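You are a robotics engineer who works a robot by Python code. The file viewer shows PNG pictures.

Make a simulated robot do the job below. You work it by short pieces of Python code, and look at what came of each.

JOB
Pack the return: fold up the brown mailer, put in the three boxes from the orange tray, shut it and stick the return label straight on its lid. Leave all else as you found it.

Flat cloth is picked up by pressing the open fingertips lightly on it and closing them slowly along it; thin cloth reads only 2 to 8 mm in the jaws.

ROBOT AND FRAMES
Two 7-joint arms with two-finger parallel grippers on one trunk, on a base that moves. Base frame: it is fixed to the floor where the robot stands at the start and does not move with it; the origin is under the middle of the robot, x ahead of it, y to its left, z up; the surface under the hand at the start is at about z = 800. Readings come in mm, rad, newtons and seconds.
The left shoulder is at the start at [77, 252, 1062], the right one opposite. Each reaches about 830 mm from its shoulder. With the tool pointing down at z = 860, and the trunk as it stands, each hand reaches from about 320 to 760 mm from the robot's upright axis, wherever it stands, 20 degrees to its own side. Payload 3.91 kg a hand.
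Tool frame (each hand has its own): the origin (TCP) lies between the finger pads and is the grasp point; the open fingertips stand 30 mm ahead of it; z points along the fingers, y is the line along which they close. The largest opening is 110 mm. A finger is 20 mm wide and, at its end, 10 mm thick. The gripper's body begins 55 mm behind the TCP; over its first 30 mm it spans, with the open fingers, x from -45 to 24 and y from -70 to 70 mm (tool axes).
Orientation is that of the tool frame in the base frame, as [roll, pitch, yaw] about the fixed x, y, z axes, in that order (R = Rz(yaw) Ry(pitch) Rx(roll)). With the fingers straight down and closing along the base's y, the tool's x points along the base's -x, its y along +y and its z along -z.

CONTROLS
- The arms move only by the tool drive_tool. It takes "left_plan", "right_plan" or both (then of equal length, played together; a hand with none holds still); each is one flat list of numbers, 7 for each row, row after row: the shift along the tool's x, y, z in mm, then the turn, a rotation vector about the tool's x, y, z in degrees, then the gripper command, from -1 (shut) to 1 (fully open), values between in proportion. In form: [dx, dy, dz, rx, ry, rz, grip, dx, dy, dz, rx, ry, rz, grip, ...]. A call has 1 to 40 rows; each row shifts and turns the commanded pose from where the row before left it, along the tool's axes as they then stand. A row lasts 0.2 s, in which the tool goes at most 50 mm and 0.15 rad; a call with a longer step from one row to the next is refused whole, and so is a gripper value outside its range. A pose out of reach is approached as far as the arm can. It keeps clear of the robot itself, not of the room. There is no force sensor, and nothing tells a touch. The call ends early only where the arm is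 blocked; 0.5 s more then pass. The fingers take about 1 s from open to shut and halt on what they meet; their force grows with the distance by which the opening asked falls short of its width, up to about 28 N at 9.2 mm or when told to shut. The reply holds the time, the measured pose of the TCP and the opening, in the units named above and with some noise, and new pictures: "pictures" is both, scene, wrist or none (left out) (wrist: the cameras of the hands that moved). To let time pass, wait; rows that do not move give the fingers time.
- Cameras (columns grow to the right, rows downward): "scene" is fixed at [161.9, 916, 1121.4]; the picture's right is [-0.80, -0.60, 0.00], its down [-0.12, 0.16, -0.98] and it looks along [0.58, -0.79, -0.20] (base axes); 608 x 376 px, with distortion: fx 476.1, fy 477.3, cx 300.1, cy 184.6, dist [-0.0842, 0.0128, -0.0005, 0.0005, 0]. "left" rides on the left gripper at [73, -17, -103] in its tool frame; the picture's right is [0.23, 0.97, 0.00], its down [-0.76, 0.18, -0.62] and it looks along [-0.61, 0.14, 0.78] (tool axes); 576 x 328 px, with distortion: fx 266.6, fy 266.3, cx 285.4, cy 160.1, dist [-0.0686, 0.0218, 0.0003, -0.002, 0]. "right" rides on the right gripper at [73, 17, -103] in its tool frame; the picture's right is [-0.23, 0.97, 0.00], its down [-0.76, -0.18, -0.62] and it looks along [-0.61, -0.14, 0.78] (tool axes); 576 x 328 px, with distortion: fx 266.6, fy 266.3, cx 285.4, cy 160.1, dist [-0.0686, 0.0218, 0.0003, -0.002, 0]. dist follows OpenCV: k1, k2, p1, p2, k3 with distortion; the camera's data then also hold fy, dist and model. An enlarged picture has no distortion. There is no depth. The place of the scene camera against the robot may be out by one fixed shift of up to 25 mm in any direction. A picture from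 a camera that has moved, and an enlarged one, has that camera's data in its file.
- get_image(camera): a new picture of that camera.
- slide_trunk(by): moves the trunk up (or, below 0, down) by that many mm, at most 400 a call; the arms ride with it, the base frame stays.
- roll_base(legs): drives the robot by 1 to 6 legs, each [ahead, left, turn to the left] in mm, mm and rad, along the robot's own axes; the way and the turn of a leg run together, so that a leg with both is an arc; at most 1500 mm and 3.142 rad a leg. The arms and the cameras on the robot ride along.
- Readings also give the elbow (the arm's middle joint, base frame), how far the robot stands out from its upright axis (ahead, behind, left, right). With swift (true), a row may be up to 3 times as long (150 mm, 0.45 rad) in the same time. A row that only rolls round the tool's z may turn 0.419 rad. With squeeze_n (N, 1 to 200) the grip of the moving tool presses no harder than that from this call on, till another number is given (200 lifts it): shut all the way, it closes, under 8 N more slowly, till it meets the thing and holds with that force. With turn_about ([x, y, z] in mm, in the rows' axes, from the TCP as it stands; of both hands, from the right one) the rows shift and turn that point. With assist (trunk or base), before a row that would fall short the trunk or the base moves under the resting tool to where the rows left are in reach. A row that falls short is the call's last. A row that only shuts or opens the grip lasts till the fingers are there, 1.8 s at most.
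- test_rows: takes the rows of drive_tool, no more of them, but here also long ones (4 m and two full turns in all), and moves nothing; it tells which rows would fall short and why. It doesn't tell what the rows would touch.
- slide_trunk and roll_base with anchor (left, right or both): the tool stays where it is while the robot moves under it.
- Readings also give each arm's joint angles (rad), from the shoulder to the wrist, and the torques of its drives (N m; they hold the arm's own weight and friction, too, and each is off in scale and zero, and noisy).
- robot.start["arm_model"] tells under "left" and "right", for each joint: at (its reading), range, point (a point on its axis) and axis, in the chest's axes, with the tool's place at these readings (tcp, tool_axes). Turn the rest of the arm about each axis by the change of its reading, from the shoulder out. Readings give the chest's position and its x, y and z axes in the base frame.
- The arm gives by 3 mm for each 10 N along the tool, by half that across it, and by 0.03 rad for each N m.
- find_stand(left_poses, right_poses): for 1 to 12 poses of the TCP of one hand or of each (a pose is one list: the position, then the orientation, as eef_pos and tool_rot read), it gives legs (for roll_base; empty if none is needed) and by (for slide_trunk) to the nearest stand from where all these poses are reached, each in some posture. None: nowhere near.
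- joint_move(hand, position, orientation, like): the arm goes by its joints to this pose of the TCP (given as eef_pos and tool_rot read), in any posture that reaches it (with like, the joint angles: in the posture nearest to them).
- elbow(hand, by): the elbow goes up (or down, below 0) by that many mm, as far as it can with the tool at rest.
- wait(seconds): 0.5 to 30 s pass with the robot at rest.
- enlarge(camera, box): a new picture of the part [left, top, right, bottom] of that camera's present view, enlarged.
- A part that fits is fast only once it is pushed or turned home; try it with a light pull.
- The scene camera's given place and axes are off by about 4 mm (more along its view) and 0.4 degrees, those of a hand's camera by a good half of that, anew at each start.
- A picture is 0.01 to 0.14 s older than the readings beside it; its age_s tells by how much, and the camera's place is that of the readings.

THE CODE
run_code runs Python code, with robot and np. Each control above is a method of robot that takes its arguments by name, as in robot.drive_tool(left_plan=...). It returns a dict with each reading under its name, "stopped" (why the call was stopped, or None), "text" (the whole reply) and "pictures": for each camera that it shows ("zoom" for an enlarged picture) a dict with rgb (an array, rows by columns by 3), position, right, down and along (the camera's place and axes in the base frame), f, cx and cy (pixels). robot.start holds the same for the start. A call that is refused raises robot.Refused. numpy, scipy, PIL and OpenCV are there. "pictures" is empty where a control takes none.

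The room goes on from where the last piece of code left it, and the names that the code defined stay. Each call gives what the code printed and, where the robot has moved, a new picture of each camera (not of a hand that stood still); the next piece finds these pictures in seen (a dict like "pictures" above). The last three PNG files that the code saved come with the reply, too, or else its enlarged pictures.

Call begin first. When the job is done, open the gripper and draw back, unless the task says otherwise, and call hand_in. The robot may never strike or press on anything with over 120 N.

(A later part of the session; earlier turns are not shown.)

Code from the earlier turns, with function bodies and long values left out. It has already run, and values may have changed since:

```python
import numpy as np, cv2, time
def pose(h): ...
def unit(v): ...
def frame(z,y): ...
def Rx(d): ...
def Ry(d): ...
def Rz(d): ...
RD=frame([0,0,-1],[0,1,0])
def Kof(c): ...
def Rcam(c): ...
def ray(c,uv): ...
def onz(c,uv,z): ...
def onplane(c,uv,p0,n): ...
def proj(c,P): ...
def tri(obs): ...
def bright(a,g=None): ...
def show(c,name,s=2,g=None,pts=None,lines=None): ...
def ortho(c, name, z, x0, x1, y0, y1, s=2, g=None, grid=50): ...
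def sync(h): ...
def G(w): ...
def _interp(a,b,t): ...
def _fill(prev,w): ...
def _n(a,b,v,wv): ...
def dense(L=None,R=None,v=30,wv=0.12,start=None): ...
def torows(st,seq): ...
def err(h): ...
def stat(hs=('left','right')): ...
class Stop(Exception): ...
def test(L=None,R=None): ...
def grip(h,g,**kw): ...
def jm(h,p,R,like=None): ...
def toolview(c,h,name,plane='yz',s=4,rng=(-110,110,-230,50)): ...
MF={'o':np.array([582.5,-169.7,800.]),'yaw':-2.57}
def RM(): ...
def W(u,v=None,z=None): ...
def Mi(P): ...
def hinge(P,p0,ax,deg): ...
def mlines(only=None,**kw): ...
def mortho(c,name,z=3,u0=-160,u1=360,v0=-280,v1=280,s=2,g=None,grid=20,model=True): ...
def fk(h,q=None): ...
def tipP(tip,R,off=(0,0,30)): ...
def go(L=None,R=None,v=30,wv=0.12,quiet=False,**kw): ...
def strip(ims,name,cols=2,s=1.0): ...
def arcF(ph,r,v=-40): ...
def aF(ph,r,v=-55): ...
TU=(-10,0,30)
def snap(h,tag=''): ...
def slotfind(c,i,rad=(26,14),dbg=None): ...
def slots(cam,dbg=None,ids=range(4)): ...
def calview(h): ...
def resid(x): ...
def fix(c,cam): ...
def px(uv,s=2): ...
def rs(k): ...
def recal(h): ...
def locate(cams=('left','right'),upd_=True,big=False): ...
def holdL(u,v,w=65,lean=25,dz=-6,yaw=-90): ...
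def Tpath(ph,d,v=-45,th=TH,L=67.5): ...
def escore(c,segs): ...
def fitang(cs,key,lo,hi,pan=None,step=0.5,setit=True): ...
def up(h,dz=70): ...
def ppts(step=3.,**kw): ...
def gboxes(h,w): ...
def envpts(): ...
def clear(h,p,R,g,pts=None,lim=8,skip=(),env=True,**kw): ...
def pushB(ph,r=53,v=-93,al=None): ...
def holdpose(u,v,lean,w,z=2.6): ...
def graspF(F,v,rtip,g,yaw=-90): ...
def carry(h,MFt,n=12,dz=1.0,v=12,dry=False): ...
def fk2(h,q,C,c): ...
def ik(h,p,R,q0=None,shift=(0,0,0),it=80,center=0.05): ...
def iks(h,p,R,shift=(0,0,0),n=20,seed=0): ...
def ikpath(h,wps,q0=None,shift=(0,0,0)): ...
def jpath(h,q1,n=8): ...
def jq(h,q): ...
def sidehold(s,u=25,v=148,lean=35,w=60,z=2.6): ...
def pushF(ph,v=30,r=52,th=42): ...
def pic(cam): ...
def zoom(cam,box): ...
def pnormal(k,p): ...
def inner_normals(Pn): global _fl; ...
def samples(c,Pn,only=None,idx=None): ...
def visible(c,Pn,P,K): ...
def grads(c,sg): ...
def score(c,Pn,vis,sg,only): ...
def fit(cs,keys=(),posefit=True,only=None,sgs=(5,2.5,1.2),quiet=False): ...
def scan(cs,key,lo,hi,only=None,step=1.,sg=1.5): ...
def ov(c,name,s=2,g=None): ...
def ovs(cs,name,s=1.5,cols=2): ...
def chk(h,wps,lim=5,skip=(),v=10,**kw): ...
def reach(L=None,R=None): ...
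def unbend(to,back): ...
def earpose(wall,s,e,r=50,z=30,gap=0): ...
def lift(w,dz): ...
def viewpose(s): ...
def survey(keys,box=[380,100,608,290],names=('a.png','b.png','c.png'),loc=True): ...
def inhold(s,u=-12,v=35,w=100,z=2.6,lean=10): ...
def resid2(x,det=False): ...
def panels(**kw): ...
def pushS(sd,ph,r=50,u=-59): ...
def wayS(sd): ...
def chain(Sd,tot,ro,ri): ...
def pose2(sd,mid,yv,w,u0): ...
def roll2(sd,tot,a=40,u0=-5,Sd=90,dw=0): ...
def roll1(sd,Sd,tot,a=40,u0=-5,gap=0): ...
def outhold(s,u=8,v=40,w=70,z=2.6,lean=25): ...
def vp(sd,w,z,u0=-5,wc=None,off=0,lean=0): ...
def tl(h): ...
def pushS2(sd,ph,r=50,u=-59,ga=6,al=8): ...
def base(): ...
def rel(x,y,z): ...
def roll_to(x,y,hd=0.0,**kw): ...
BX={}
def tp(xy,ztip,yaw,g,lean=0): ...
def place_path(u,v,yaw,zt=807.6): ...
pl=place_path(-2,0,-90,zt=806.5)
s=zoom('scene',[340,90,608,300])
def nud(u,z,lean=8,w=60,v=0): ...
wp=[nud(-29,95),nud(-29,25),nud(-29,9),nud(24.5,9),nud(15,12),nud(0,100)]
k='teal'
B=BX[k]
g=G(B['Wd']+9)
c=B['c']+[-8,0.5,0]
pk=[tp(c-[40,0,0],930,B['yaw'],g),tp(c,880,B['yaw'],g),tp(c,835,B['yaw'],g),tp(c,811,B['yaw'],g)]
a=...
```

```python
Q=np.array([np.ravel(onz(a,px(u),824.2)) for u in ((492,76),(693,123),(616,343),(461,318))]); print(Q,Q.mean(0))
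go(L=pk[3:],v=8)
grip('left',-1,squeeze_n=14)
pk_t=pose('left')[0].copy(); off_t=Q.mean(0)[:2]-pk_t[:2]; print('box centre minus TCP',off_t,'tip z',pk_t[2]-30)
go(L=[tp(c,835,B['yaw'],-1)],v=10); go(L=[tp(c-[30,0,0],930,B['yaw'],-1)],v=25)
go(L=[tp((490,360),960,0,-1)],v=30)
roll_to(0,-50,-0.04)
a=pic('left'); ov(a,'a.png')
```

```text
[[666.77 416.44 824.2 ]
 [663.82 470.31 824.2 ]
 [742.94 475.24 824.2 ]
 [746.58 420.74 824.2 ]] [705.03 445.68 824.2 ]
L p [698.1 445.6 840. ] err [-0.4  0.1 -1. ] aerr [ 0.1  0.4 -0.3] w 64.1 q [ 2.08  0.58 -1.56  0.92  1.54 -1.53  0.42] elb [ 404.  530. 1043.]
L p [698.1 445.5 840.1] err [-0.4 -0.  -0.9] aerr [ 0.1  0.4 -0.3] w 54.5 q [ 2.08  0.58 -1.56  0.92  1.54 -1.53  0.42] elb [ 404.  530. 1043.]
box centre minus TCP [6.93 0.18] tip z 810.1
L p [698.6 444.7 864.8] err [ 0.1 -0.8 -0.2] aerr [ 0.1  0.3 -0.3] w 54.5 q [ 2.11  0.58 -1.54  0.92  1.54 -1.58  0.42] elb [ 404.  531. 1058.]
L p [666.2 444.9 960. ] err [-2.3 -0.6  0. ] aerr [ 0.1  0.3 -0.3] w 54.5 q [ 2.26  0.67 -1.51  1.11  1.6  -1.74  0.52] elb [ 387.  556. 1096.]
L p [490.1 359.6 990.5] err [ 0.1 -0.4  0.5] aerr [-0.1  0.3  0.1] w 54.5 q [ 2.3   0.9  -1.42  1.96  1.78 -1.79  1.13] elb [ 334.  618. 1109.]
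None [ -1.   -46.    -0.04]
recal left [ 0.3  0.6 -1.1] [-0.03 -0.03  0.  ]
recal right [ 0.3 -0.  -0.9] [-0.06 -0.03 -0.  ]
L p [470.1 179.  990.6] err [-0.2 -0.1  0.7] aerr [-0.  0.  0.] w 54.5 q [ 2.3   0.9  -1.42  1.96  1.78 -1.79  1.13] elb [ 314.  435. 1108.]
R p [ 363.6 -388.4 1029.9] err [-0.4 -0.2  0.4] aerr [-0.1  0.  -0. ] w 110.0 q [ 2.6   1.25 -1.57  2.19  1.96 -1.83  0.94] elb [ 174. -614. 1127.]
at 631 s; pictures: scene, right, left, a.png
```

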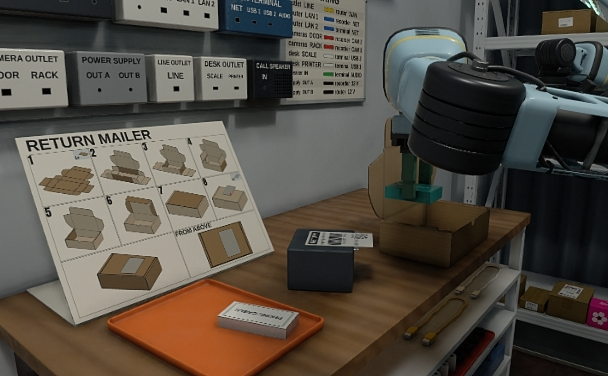

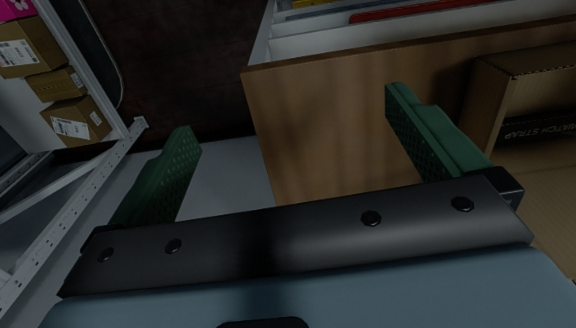

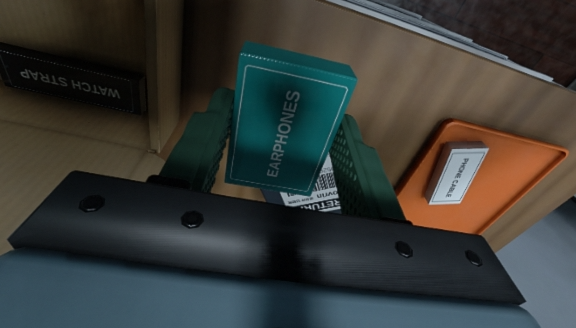

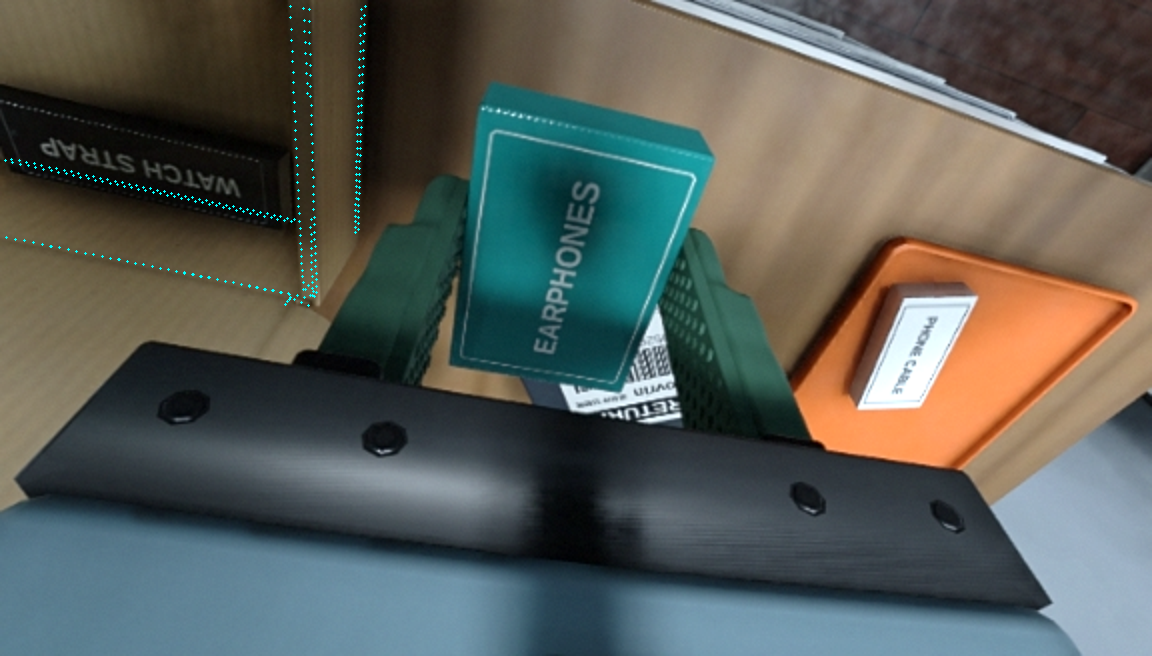

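```python
pl=place_path(-24,53,0,zt=807.8)
chk('left',[(p,R,G(64)) for p,R,_ in pl],lim=8)
if reach(L=pl):
    go(L=pl[:3],v=25); go(L=[(pl[3][0]+[0,0,8],None,None)],v=15); a=pic('left'); ov(a,'a.png')
    go(L=pl[4:],v=5)
    if abs(err('left')[0][2])<3:
        grip('left',G(63)); go(L=[(pl[2][0],None,None)],v=15)
        go(L=[(W(-55,0,200),RM()@Ry(4)@RD,1)],v=25,squeeze_n=200)
        a=pic('left'); ov(a,'b.png'); mortho(a,'c.png',z=22,u0=-100,u1=100,v0=-130,v1=130,s=4)
```

```text
chk left {('tip+', 'base'): 5.2, ('tip-', 'base'): 5.2, ('tip+', 'table'): 7.8, ('tip-', 'table'): 7.8}
L p [492.1   8.6 909.3] err [ 1.4 -0.8 -0.7] aerr [-0.  -0.2  0.1] w 54.5 q [ 2.19  0.44 -1.54  1.77  1.63 -1.62  1.35] elb [ 399.  304. 1082.]
L p [491.2   8.6 863.9] err [ 0.5 -0.8  0.9] aerr [-0.1 -0.1  0.1] w 54.5 q [ 2.12  0.44 -1.58  1.78  1.55 -1.56  1.35] elb [ 402.  305. 1058.]
L p [490.7   8.8 840.7] err [-0.  -0.6  2.9] aerr [ 0.  -0.1  0.1] w 54.5 q [ 2.06  0.44 -1.61  1.76  1.5  -1.52  1.34] elb [ 402.  302. 1047.]
L p [489.    9.4 836.9] err [-1.7 -0.  -0.9] aerr [ 0.1 -0.1  0. ] w 63.5 q [ 2.06  0.44 -1.61  1.76  1.5  -1.52  1.34] elb [ 401.  303. 1046.]
L p [490.3   9.2 910.6] err [-0.4 -0.2  0.6] aerr [ 0.  -0.1  0.1] w 63.5 q [ 2.19  0.44 -1.52  1.77  1.63 -1.63  1.35] elb [ 403.  305. 1081.]
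L p [457.5 -43.4 999.5] err [-0.8 -0.7 -0.5] aerr [0.  0.1 0.1] w 110.0 q [ 2.32  0.27 -1.41  1.66  1.84 -1.77  1.44] elb [ 406.  251. 1128.]
at 639 s; pictures: scene, left, a.png, b.png, c.png
```

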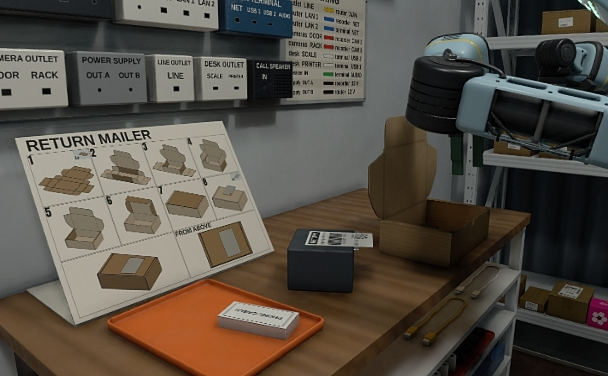

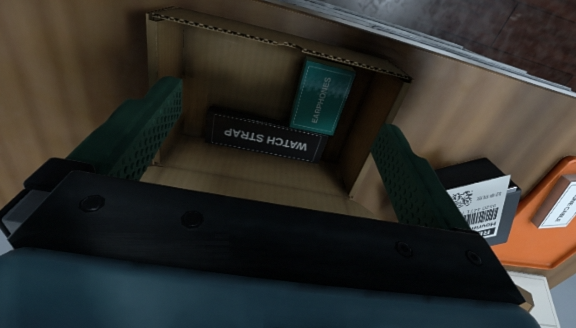

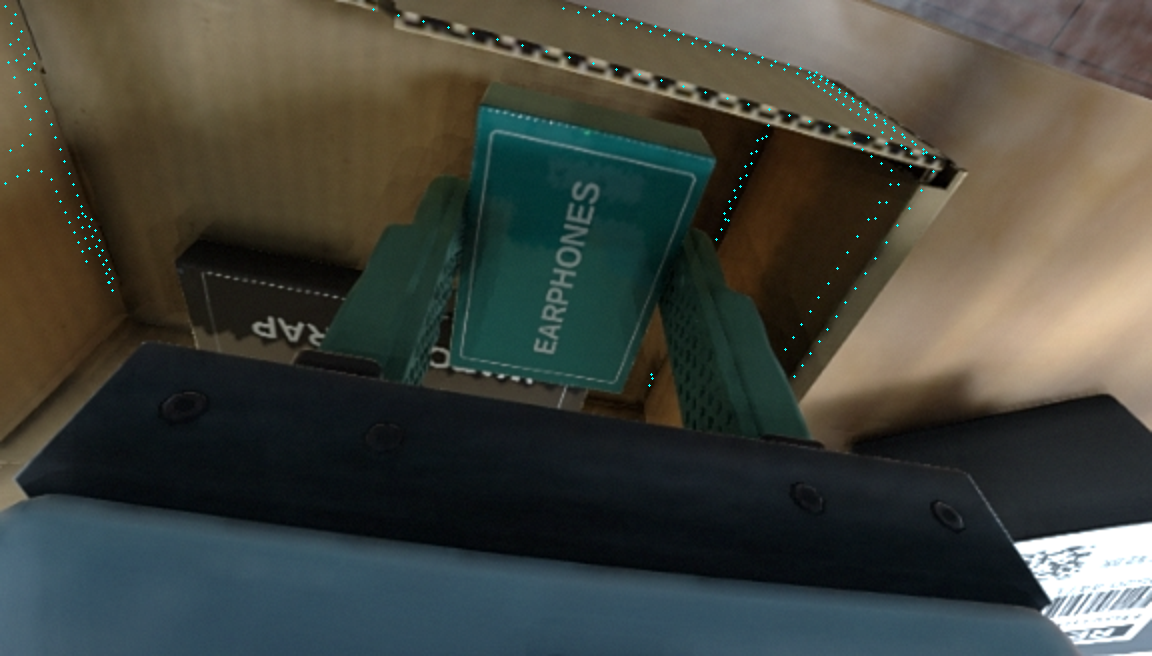

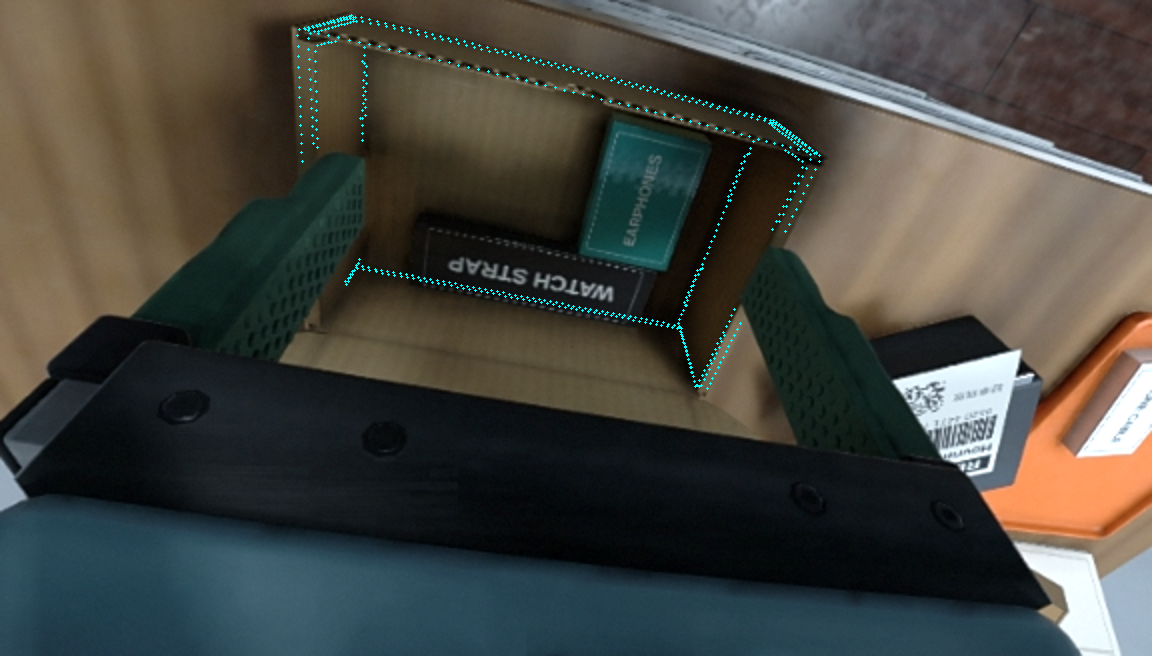

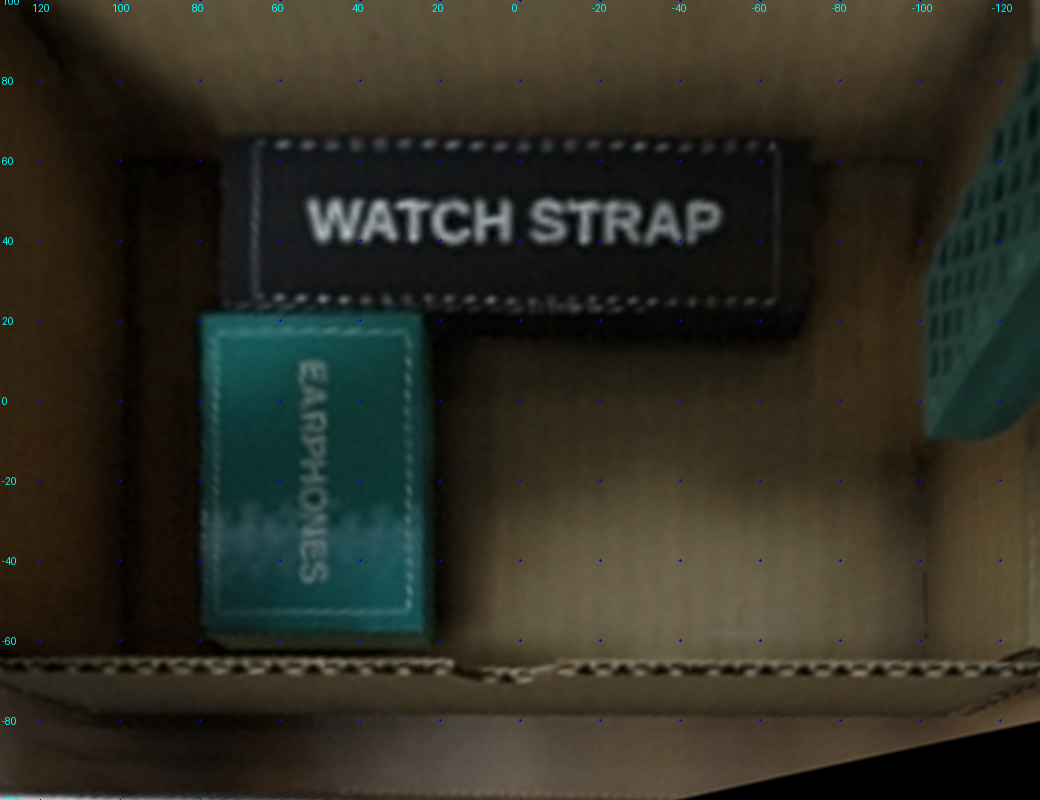

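```python
go(L=[tp((465,185),990,0,1)],v=35)
roll_to(10,130,-0.04)
k='white'; B=BX[k]; g=G(B['Wd']+11); c=B['c']+[-0.5,0.3,0]
pk=[tp(c-[20,20,0],930,B['yaw'],g),tp(c,880,B['yaw'],g),tp(c,835,B['yaw'],g),tp(c,809.5,B['yaw'],g)]
if reach(L=pk):
    go(L=pk[:3],v=25)
    a=pic('left'); show(a,'a.png'); ortho(a,'b.png',821.5,520,680,380,540,s=5,grid=20)
```

```text
L p [ 466.6  184.2 1020.8] err [ 1.6 -0.8  0.8] aerr [-0.1  0.1 -0.3] w 110.0 q [ 2.38  0.9  -1.41  1.94  1.85 -1.84  1.12] elb [ 314.  437. 1121.]
None [  8.   127.5   -0.03]
recal left [0.1 1.2 0.1] [-0.    0.    0.03]
recal right [ 0.7 -0.2  0.4] [-0.06 -0.03 -0.  ]
L p [ 476.3  358.6 1021.8] err [ 0.2 -0.7  0.5] aerr [-0.  0.  0.] w 110.0 q [ 2.38  0.9  -1.4   1.94  1.85 -1.84  1.12] elb [ 323.  608. 1122.]
R p [ 372.5 -213.1 1029.1] err [ 0.  -0.4  0.3] aerr [0.1 0.  0. ] w 110.0 q [ 2.6   1.25 -1.54  2.19  1.97 -1.85  0.95] elb [ 183. -439. 1121.]
L p [584.3 453.4 864.2] err [-1.2 -0.7 -0.8] aerr [ 0.2 -0.1  0. ] w 61.2 q [ 2.09  0.93 -1.52  1.56  1.54 -1.58  0.93] elb [ 324.  616. 1050.]
at 651 s; pictures: scene, right, left, a.png, b.png
```

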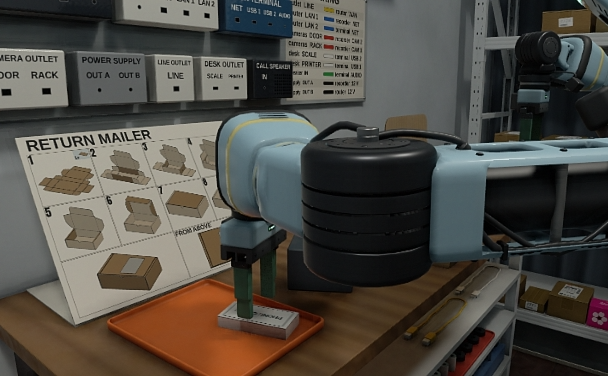

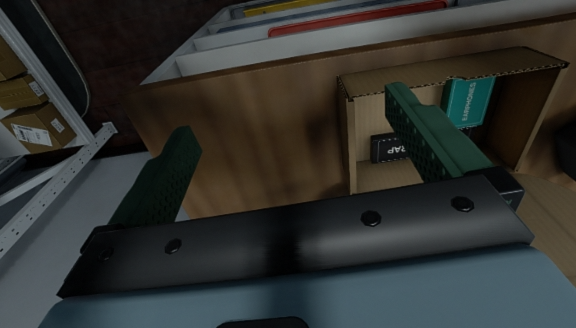

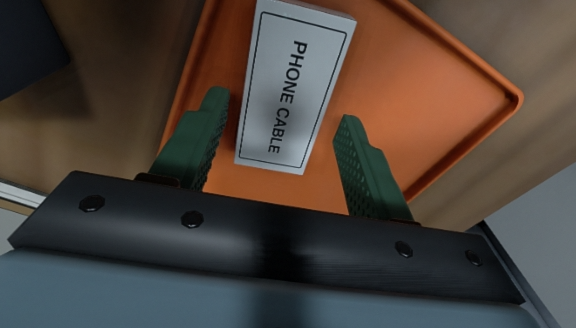

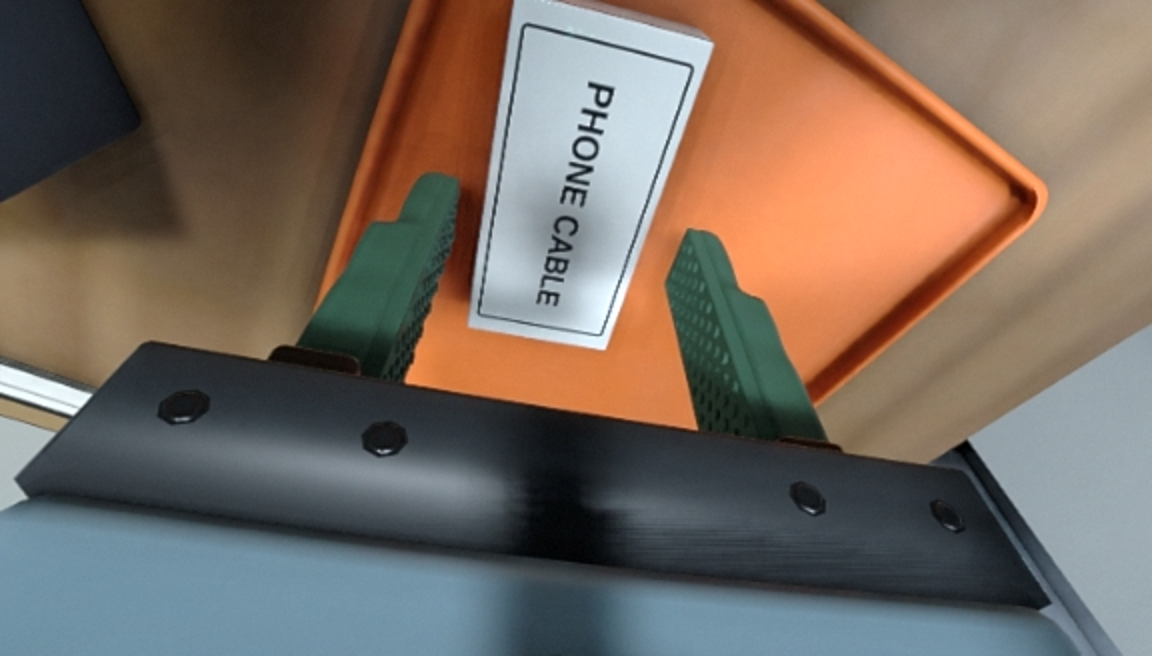

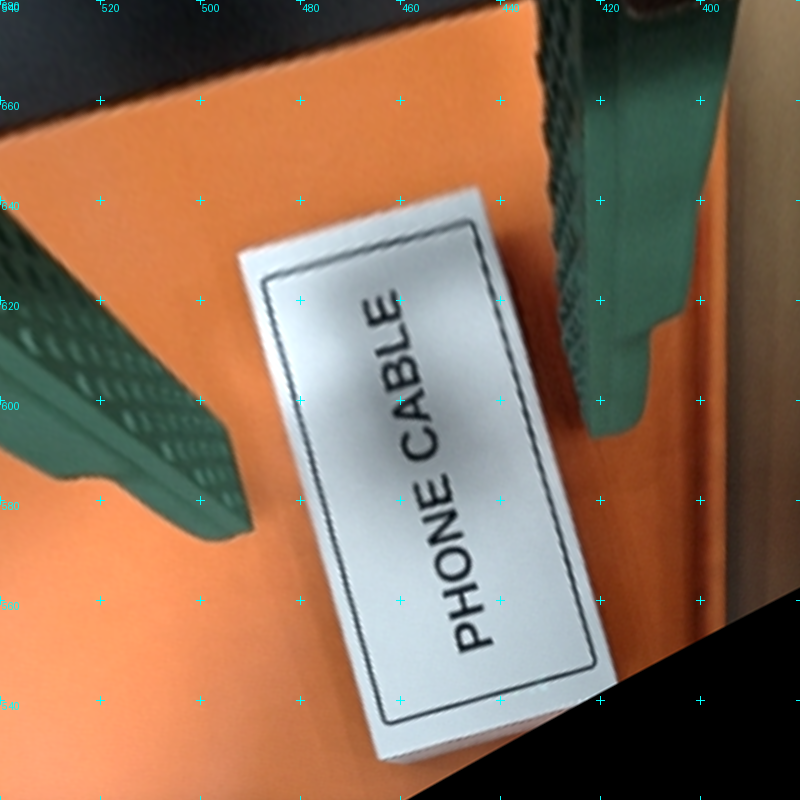

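```python
go(L=pk[3:],v=8)
grip('left',-1,squeeze_n=14)
ztip=pose('left')[0][2]-30; print('tip z',ztip)
go(L=[tp(c,835,B['yaw'],-1)],v=10); go(L=[tp(c,930,B['yaw'],-1)],v=25)
go(L=[tp((485,360),960,-40,-1)],v=30)
roll_to(-10,-60,-0.04)
pl=place_path(-19.5,-34,-90,zt=ztip-804.9+802.9)
chk('left',[(p,R,G(58)) for p,R,_ in pl],lim=8)
if reach(L=pl):
    go(L=pl[:3],v=25); go(L=[(pl[3][0]+[0,0,10],None,None)],v=15); a=pic('left'); ov(a,'a.png')
```

```text
L p [584.8 453.2 838.8] err [-0.7 -0.9 -0.7] aerr [ 0.2 -0.1  0. ] w 61.2 q [ 2.08  0.93 -1.58  1.56  1.53 -1.52  0.93] elb [ 326.  618. 1043.]
L p [584.8 453.3 838.6] err [-0.7 -0.8 -0.9] aerr [ 0.2 -0.1  0. ] w 49.0 q [ 2.07  0.93 -1.58  1.56  1.53 -1.52  0.93] elb [ 326.  618. 1043.]
tip z 808.6
L p [585.  452.3 862.7] err [-0.5 -1.8 -2.3] aerr [ 0.2 -0.1 -0.1] w 48.9 q [ 2.11  0.93 -1.55  1.56  1.55 -1.57  0.93] elb [ 325.  620. 1056.]
L p [585.1 454.1 959.3] err [-0.4  0.  -0.7] aerr [ 0.2 -0.1  0. ] w 48.9 q [ 2.28  0.91 -1.5   1.52  1.64 -1.76  0.92] elb [ 327.  615. 1091.]
L p [485.2 358.7 987.1] err [ 0.2 -1.3 -2.9] aerr [-0.1  0.1 -0.2] w 48.9 q [ 2.27  0.91 -1.4   1.95  1.76 -1.8   0.41] elb [ 328.  613. 1104.]
None [-13.5  -61.3   -0.03]
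recal left [ 0.7 -0.1  0.5] [0. 0. 0.]
recal right [ 0.8 -1.3  0.4] [0. 0. 0.]
L p [466.9 170.7 988.8] err [ 0.5 -0.4  0. ] aerr [0. 0. 0.] w 48.9 q [ 2.27  0.91 -1.4   1.95  1.76 -1.8   0.41] elb [ 311.  426. 1104.]
R p [ 354.1 -401.1 1030. ] err [-0.6  0.   0.2] aerr [0. 0. 0.] w 110.0 q [ 2.58  1.25 -1.55  2.19  1.96 -1.84  0.95] elb [ 165. -627. 1126.]
chk left {('tip+', 'base'): 4.0, ('tip-', 'base'): 4.0, ('tip+', 'table'): 6.6, ('tip-', 'table'): 6.6}
L p [492.  -77.  910.5] err [-0.9  0.7  0.5] aerr [-0.3 -0.1  0.1] w 48.9 q [ 2.14  0.22 -1.49  1.57  1.58 -1.65 -0.21] elb [ 409.  218. 1076.]
L p [493.5 -77.5 864.7] err [ 0.6  0.2 -0.3] aerr [-0.3 -0.1  0.1] w 48.9 q [ 2.07  0.22 -1.53  1.57  1.51 -1.59 -0.22] elb [ 405.  220. 1051.]
at 669 s; pictures: scene, right, left, a.png
```

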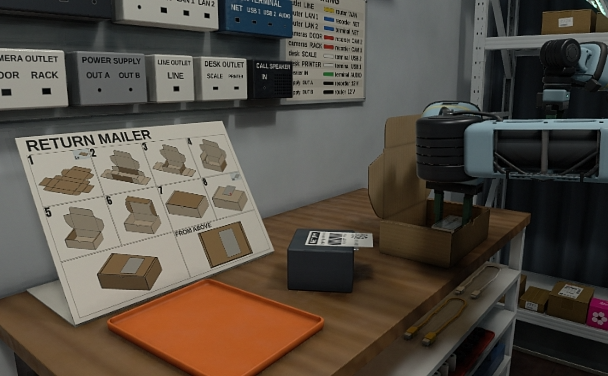

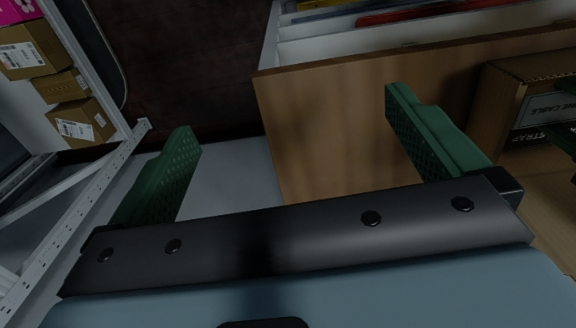

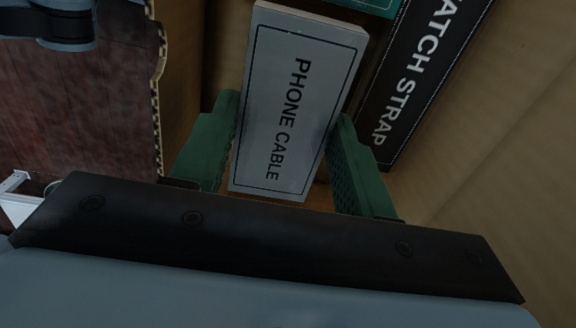

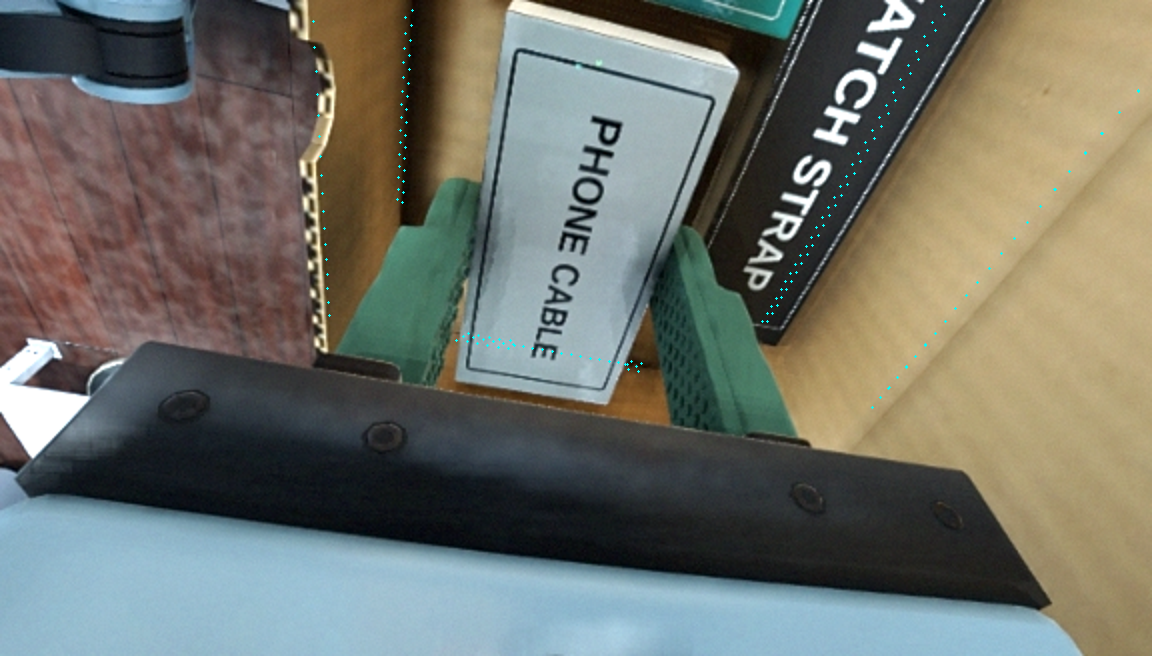

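```python
go(L=pl[4:],v=5)
if abs(err('left')[0][2])<4:
    grip('left',G(57)); go(L=[(pl[2][0],None,None)],v=15)
    go(L=[(W(-55,0,200),RM()@Ry(4)@RD,1)],v=25,squeeze_n=200)
    a=pic('left'); ov(a,'b.png'); mortho(a,'c.png',z=20,u0=-100,u1=100,v0=-130,v1=130,s=4)
```

```text
L p [492.2 -78.2 838. ] err [-0.7 -0.5  1.4] aerr [-0.2 -0.1  0.1] w 48.9 q [ 2.02  0.22 -1.57  1.56  1.47 -1.54 -0.22] elb [ 407.  219. 1036.]
L p [492.9 -77.4 837.3] err [0.  0.3 0.7] aerr [-0.2 -0.1  0.1] w 57.2 q [ 2.02  0.22 -1.57  1.56  1.47 -1.54 -0.22] elb [ 407.  219. 1036.]
L p [492.2 -78.6 910.4] err [-0.7 -0.9  0.4] aerr [-0.1 -0.   0.1] w 57.2 q [ 2.14  0.21 -1.47  1.56  1.58 -1.67 -0.21] elb [ 408.  215. 1066.]
L p [ 459.6  -42.7 1000.7] err [1.3 0.  0.7] aerr [0.1 0.1 0.2] w 109.7 q [ 2.31  0.31 -1.42  1.66  1.83 -1.77  1.41] elb [ 398.  248. 1126.]
at 676 s; pictures: scene, left, b.png, c.png
```

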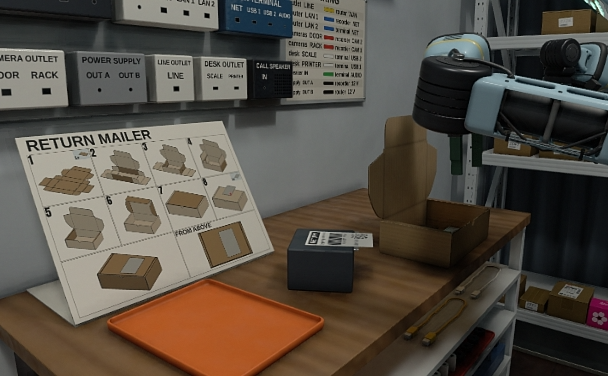

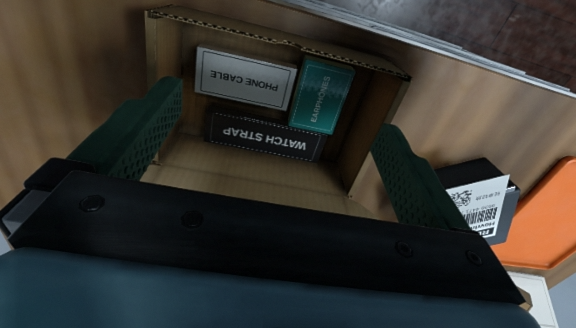

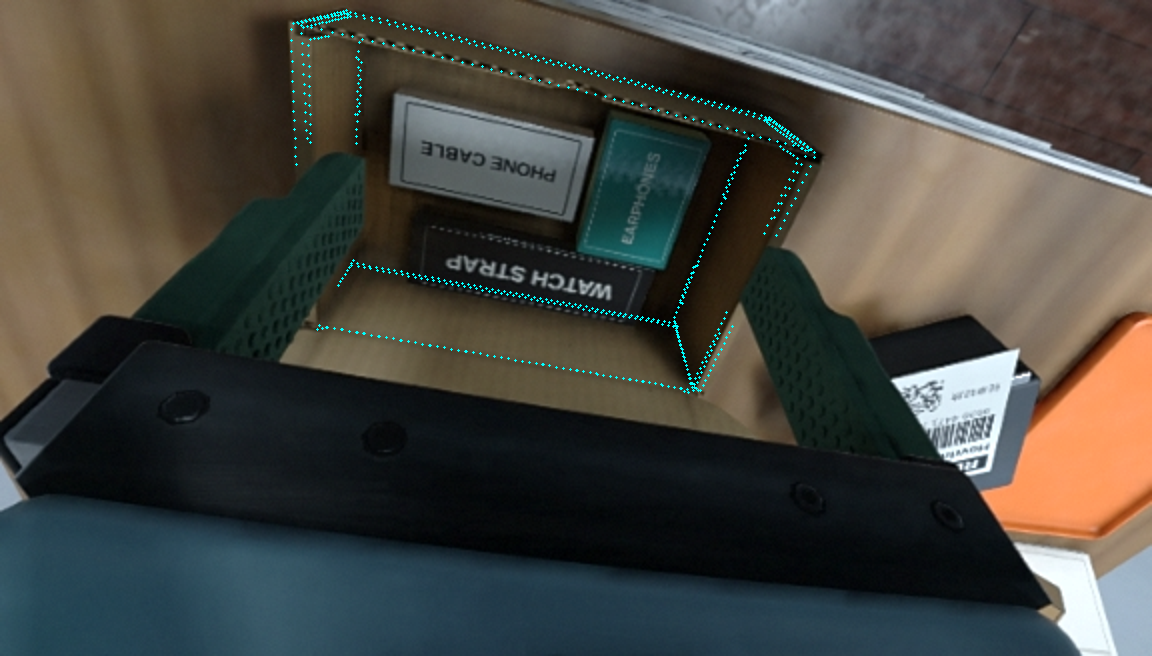

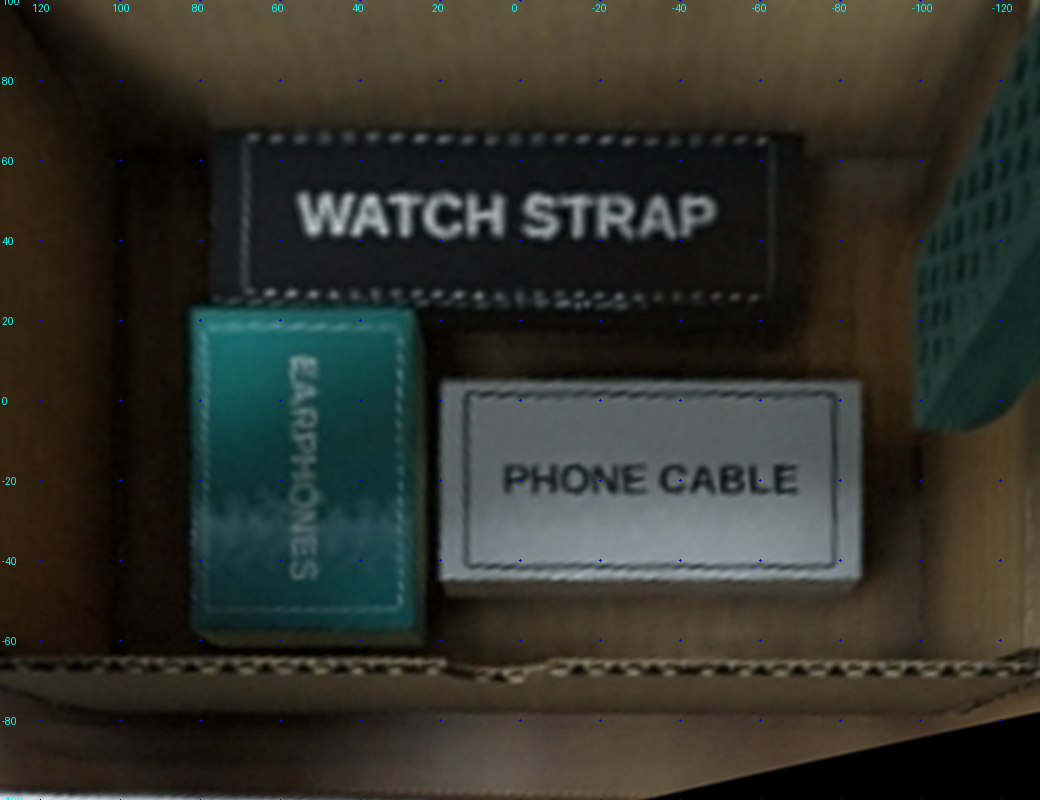

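```python
go(L=[viewpose(1)],v=35)
roll_to(-60,-42,-0.03)
wl=[viewpose(1)]; wr=[viewpose(-1)]
if reach(L=wl,R=wr): go(L=wl,R=wr,v=35,wv=0.13)
MF['o']=np.array([513.3,-43.2,800])
a=pic('left');b=pic('right');s=zoom('scene',[340,90,608,300]); v0=(a,b,s)
old=dict(o=MF['o'].copy(),yaw=MF['yaw'])
for cs in ([a],[b],[s],[a,b,s]):
    MF.update(o=old['o'].copy(),yaw=old['yaw']); fit(cs,[],sgs=(1.5,1.0))
MF.update(o=old['o'].copy(),yaw=old['yaw'])
def lookpose(s): return (W(-130,s*120,200),RM()@Rz(-s*28)@Ry(-48)@RD,1)
wl=[lookpose(1)]; wr=[lookpose(-1)]
if reach(L=wl,R=wr): go(L=wl,R=wr,v=35,wv=0.13)
a=pic('left');b=pic('right'); ov(a,'a.png'); ov(b,'b.png')
```

```text
L p [ 456.8   94.4 1049.2] err [-0.2  2.  -0.8] aerr [-0.4 -0.2 -0.1] w 109.7 q [ 2.45  0.69 -1.42  1.86  1.92 -1.82  0.8 ] elb [ 342.  363. 1152.]
None [-58.1  -39.1   -0.04]
recal left [-0.7 -0.1  0.6] [0. 0. 0.]
recal right [-0.8  0.8  0.1] [-0.06 -0.06 -0.  ]
L p [ 410.8  112.8 1049.5] err [-0.5 -0.2 -0.5] aerr [0. 0. 0.] w 109.7 q [ 2.48  0.69 -1.45  1.85  1.93 -1.81  0.8 ] elb [ 296.  387. 1156.]
R p [ 308.5 -380.3 1029.9] err [ 0.2  0.6 -0.4] aerr [-0.1  0.1 -0. ] w 110.0 q [ 2.59  1.24 -1.53  2.18  1.97 -1.86  0.95] elb [ 121. -607. 1120.]
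L p [ 458.    91.9 1049.6] err [ 1.  -0.5 -0.4] aerr [0.1 0.1 0. ] w 109.7 q [ 2.44  0.57 -1.47  1.65  1.86 -1.82  0.7 ] elb [ 317.  352. 1158.]
R p [ 449.5 -177.  1050.5] err [-0.2  0.5  0.5] aerr [0.1 0.  0.1] w 110.0 q [ 2.48  0.48 -1.52  1.6   1.89 -1.77  0.71] elb [ 293. -434. 1169.]
fit o [512.6 -43.3] yaw -2.19 moved [-0.7 -0.1] -0.64 {} score 366 n [774]
fit o [514.3 -42.9] yaw -1.71 moved [1.  0.3] -0.16 {} score 390 n [785]
fit o [515.7 -44.8] yaw -1.55 moved [ 2.4 -1.6] 0.0 {} score 562 n [1242]
fit o [513.3 -43.5] yaw -2.07 moved [ 0.  -0.3] -0.52 {} score 1312 n [773, 790, 1262]
L p [ 390.6   80.8 1001.8] err [4.  0.5 1.8] aerr [0.4 0.7 0.1] w 109.7 q [ 2.28  0.96 -1.44  2.51  1.08 -1.28  1.17] elb [ 252.  455. 1099.]
R p [ 379.3 -159.7  999.7] err [-0.8 -0.1 -0.3] aerr [ 0.2  0.  -0.2] w 110.0 q [ 2.37  0.84 -1.54  2.49  1.03 -1.26  1.29] elb [ 238. -532. 1120.]
at 687 s; pictures: scene, right, left, a.png, b.png
```

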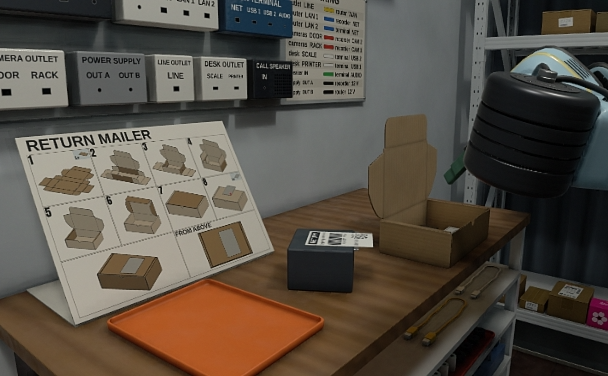

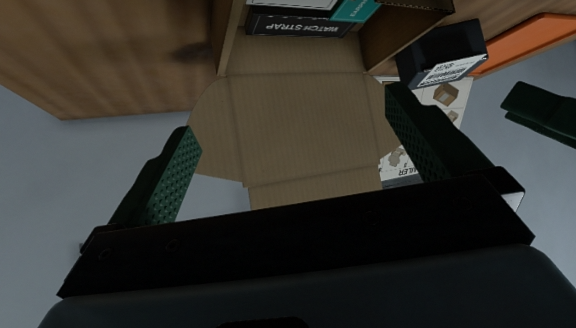

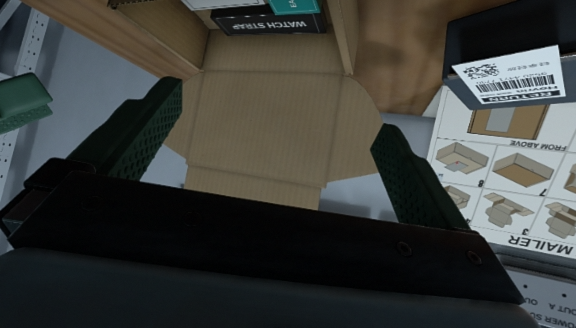

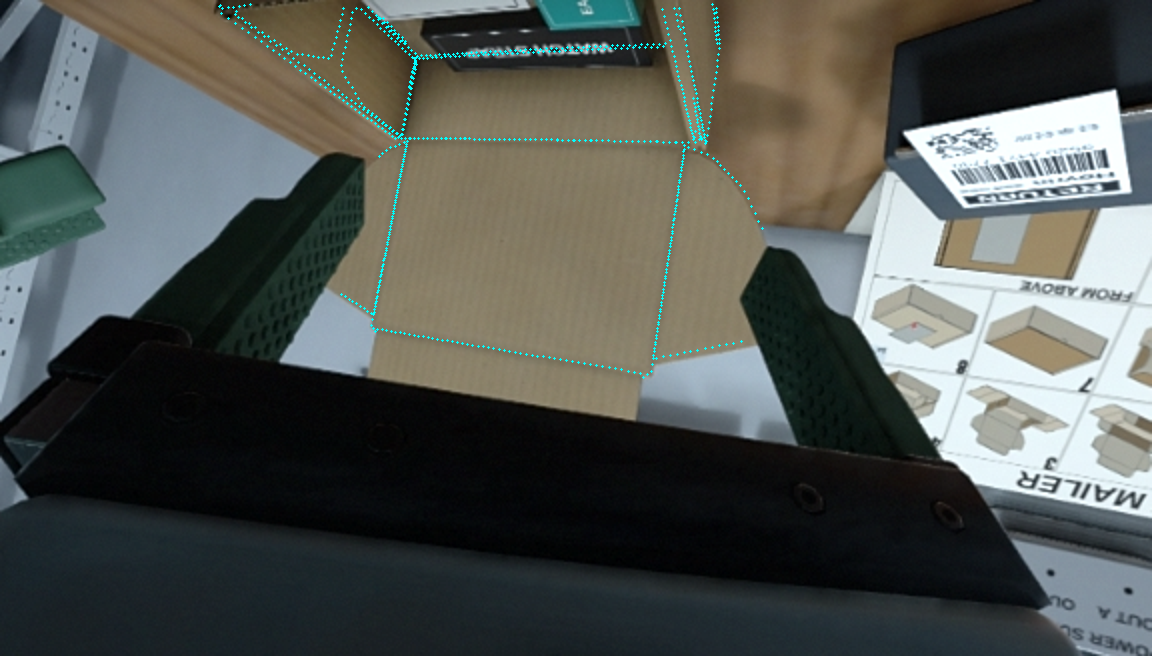

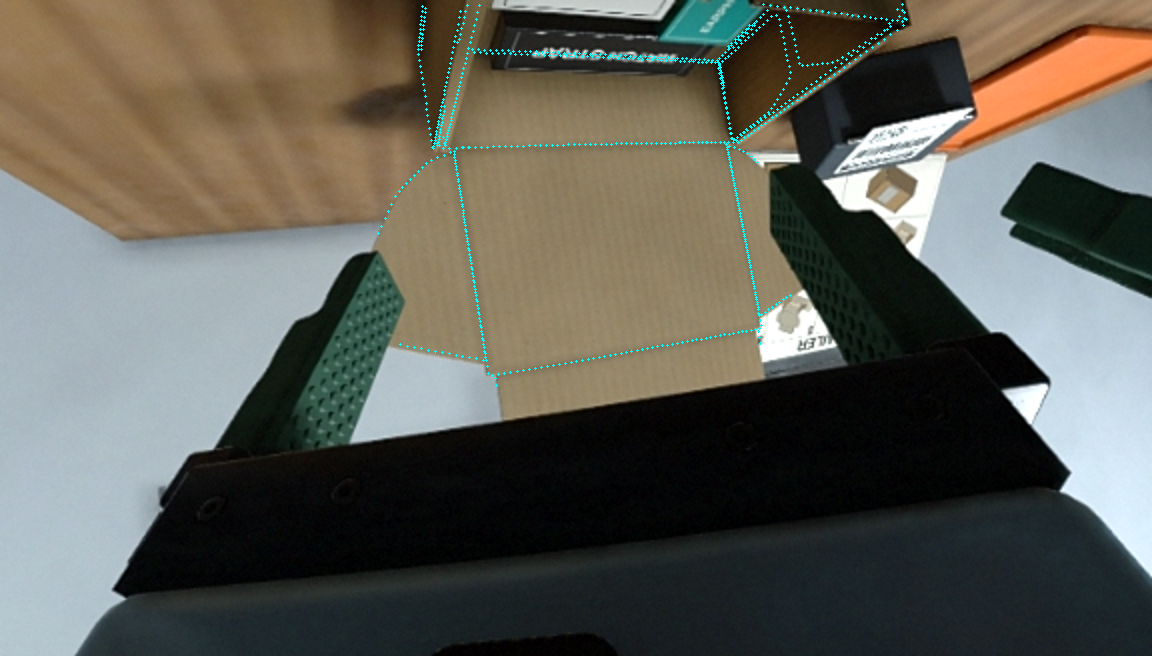

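```python
import cv2
from PIL import Image, ImageDraw
za=zoom('left',[150,40,400,220]); zb=zoom('right',[170,40,420,220])
def rect(c,O,ex,ey,x0,x1,y0,y1,s=4,grid=10):
    xs=np.arange(x0,x1,1/s); ys=np.arange(y1,y0,-1/s); X,Y=np.meshgrid(xs,ys)
    P=O+X.reshape(-1,1)*ex+Y.reshape(-1,1)*ey; uv=np.asarray(proj(c,P)); uv=uv[0] if uv.ndim==3 else uv
    im=cv2.remap(c['rgb'].astype(np.uint8),uv[:,0].reshape(X.shape).astype(np.float32),uv[:,1].reshape(X.shape).astype(np.float32),cv2.INTER_CUBIC)
    m=np.percentile(im[im>0],98); im=np.clip(im*235./m,0,255).astype(np.uint8); I=Image.fromarray(im); d=ImageDraw.Draw(I)
    for x in range(int(np.ceil(x0/grid))*grid,int(x1),grid):
        for y in range(int(np.ceil(y0/grid))*grid,int(y1),grid):
            d.point(((x-x0)*s,(y1-y)*s),fill=(0,255,255))
        if x%(2*grid)==0: d.text(((x-x0)*s,0),str(x),fill=(0,255,255))
    for y in range(int(np.ceil(y0/grid))*grid,int(y1),grid): d.text((0,(y1-y)*s-5),str(y),fill=(0,255,255))
    return I
r=proj(za,np.array([W(0,0,0),W(1,0,0)])); print(type(r),np.shape(r))
Pn=panels(); print({k:np.round(Pn[k],1).tolist() for k in ('B','LID','F')})
L=Pn['LID']; O=W((L[0]+L[1]*0+L[3])/2); ey=unit(RM()@(L[1]-L[0])); ex=RM()@np.array([0,-1.,0])
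rect(za,O,ex,ey,-180,180,-20,180,s=3.5).save('a.png'); rect(zb,O,ex,ey,-180,180,-20,180,s=3.5).save('b.png')
```

```text
<class 'numpy.ndarray'> (2, 2)
{'B': [[72.0, -113.0, 1.3], [74.1, -113.0, 68.7], [74.1, 113.0, 68.7], [72.0, 113.0, 1.3]], 'LID': [[74.1, -104.6, 68.7], [77.4, -104.6, 214.7], [77.4, 104.6, 214.7], [74.1, 104.6, 68.7]], 'F': [[-72.0, -113.0, 1.3], [-72.8, -113.0, 69.0], [-72.8, 113.0, 69.0], [-72.0, 113.0, 1.3]]}
at 687 s; pictures: a.png, b.png
```

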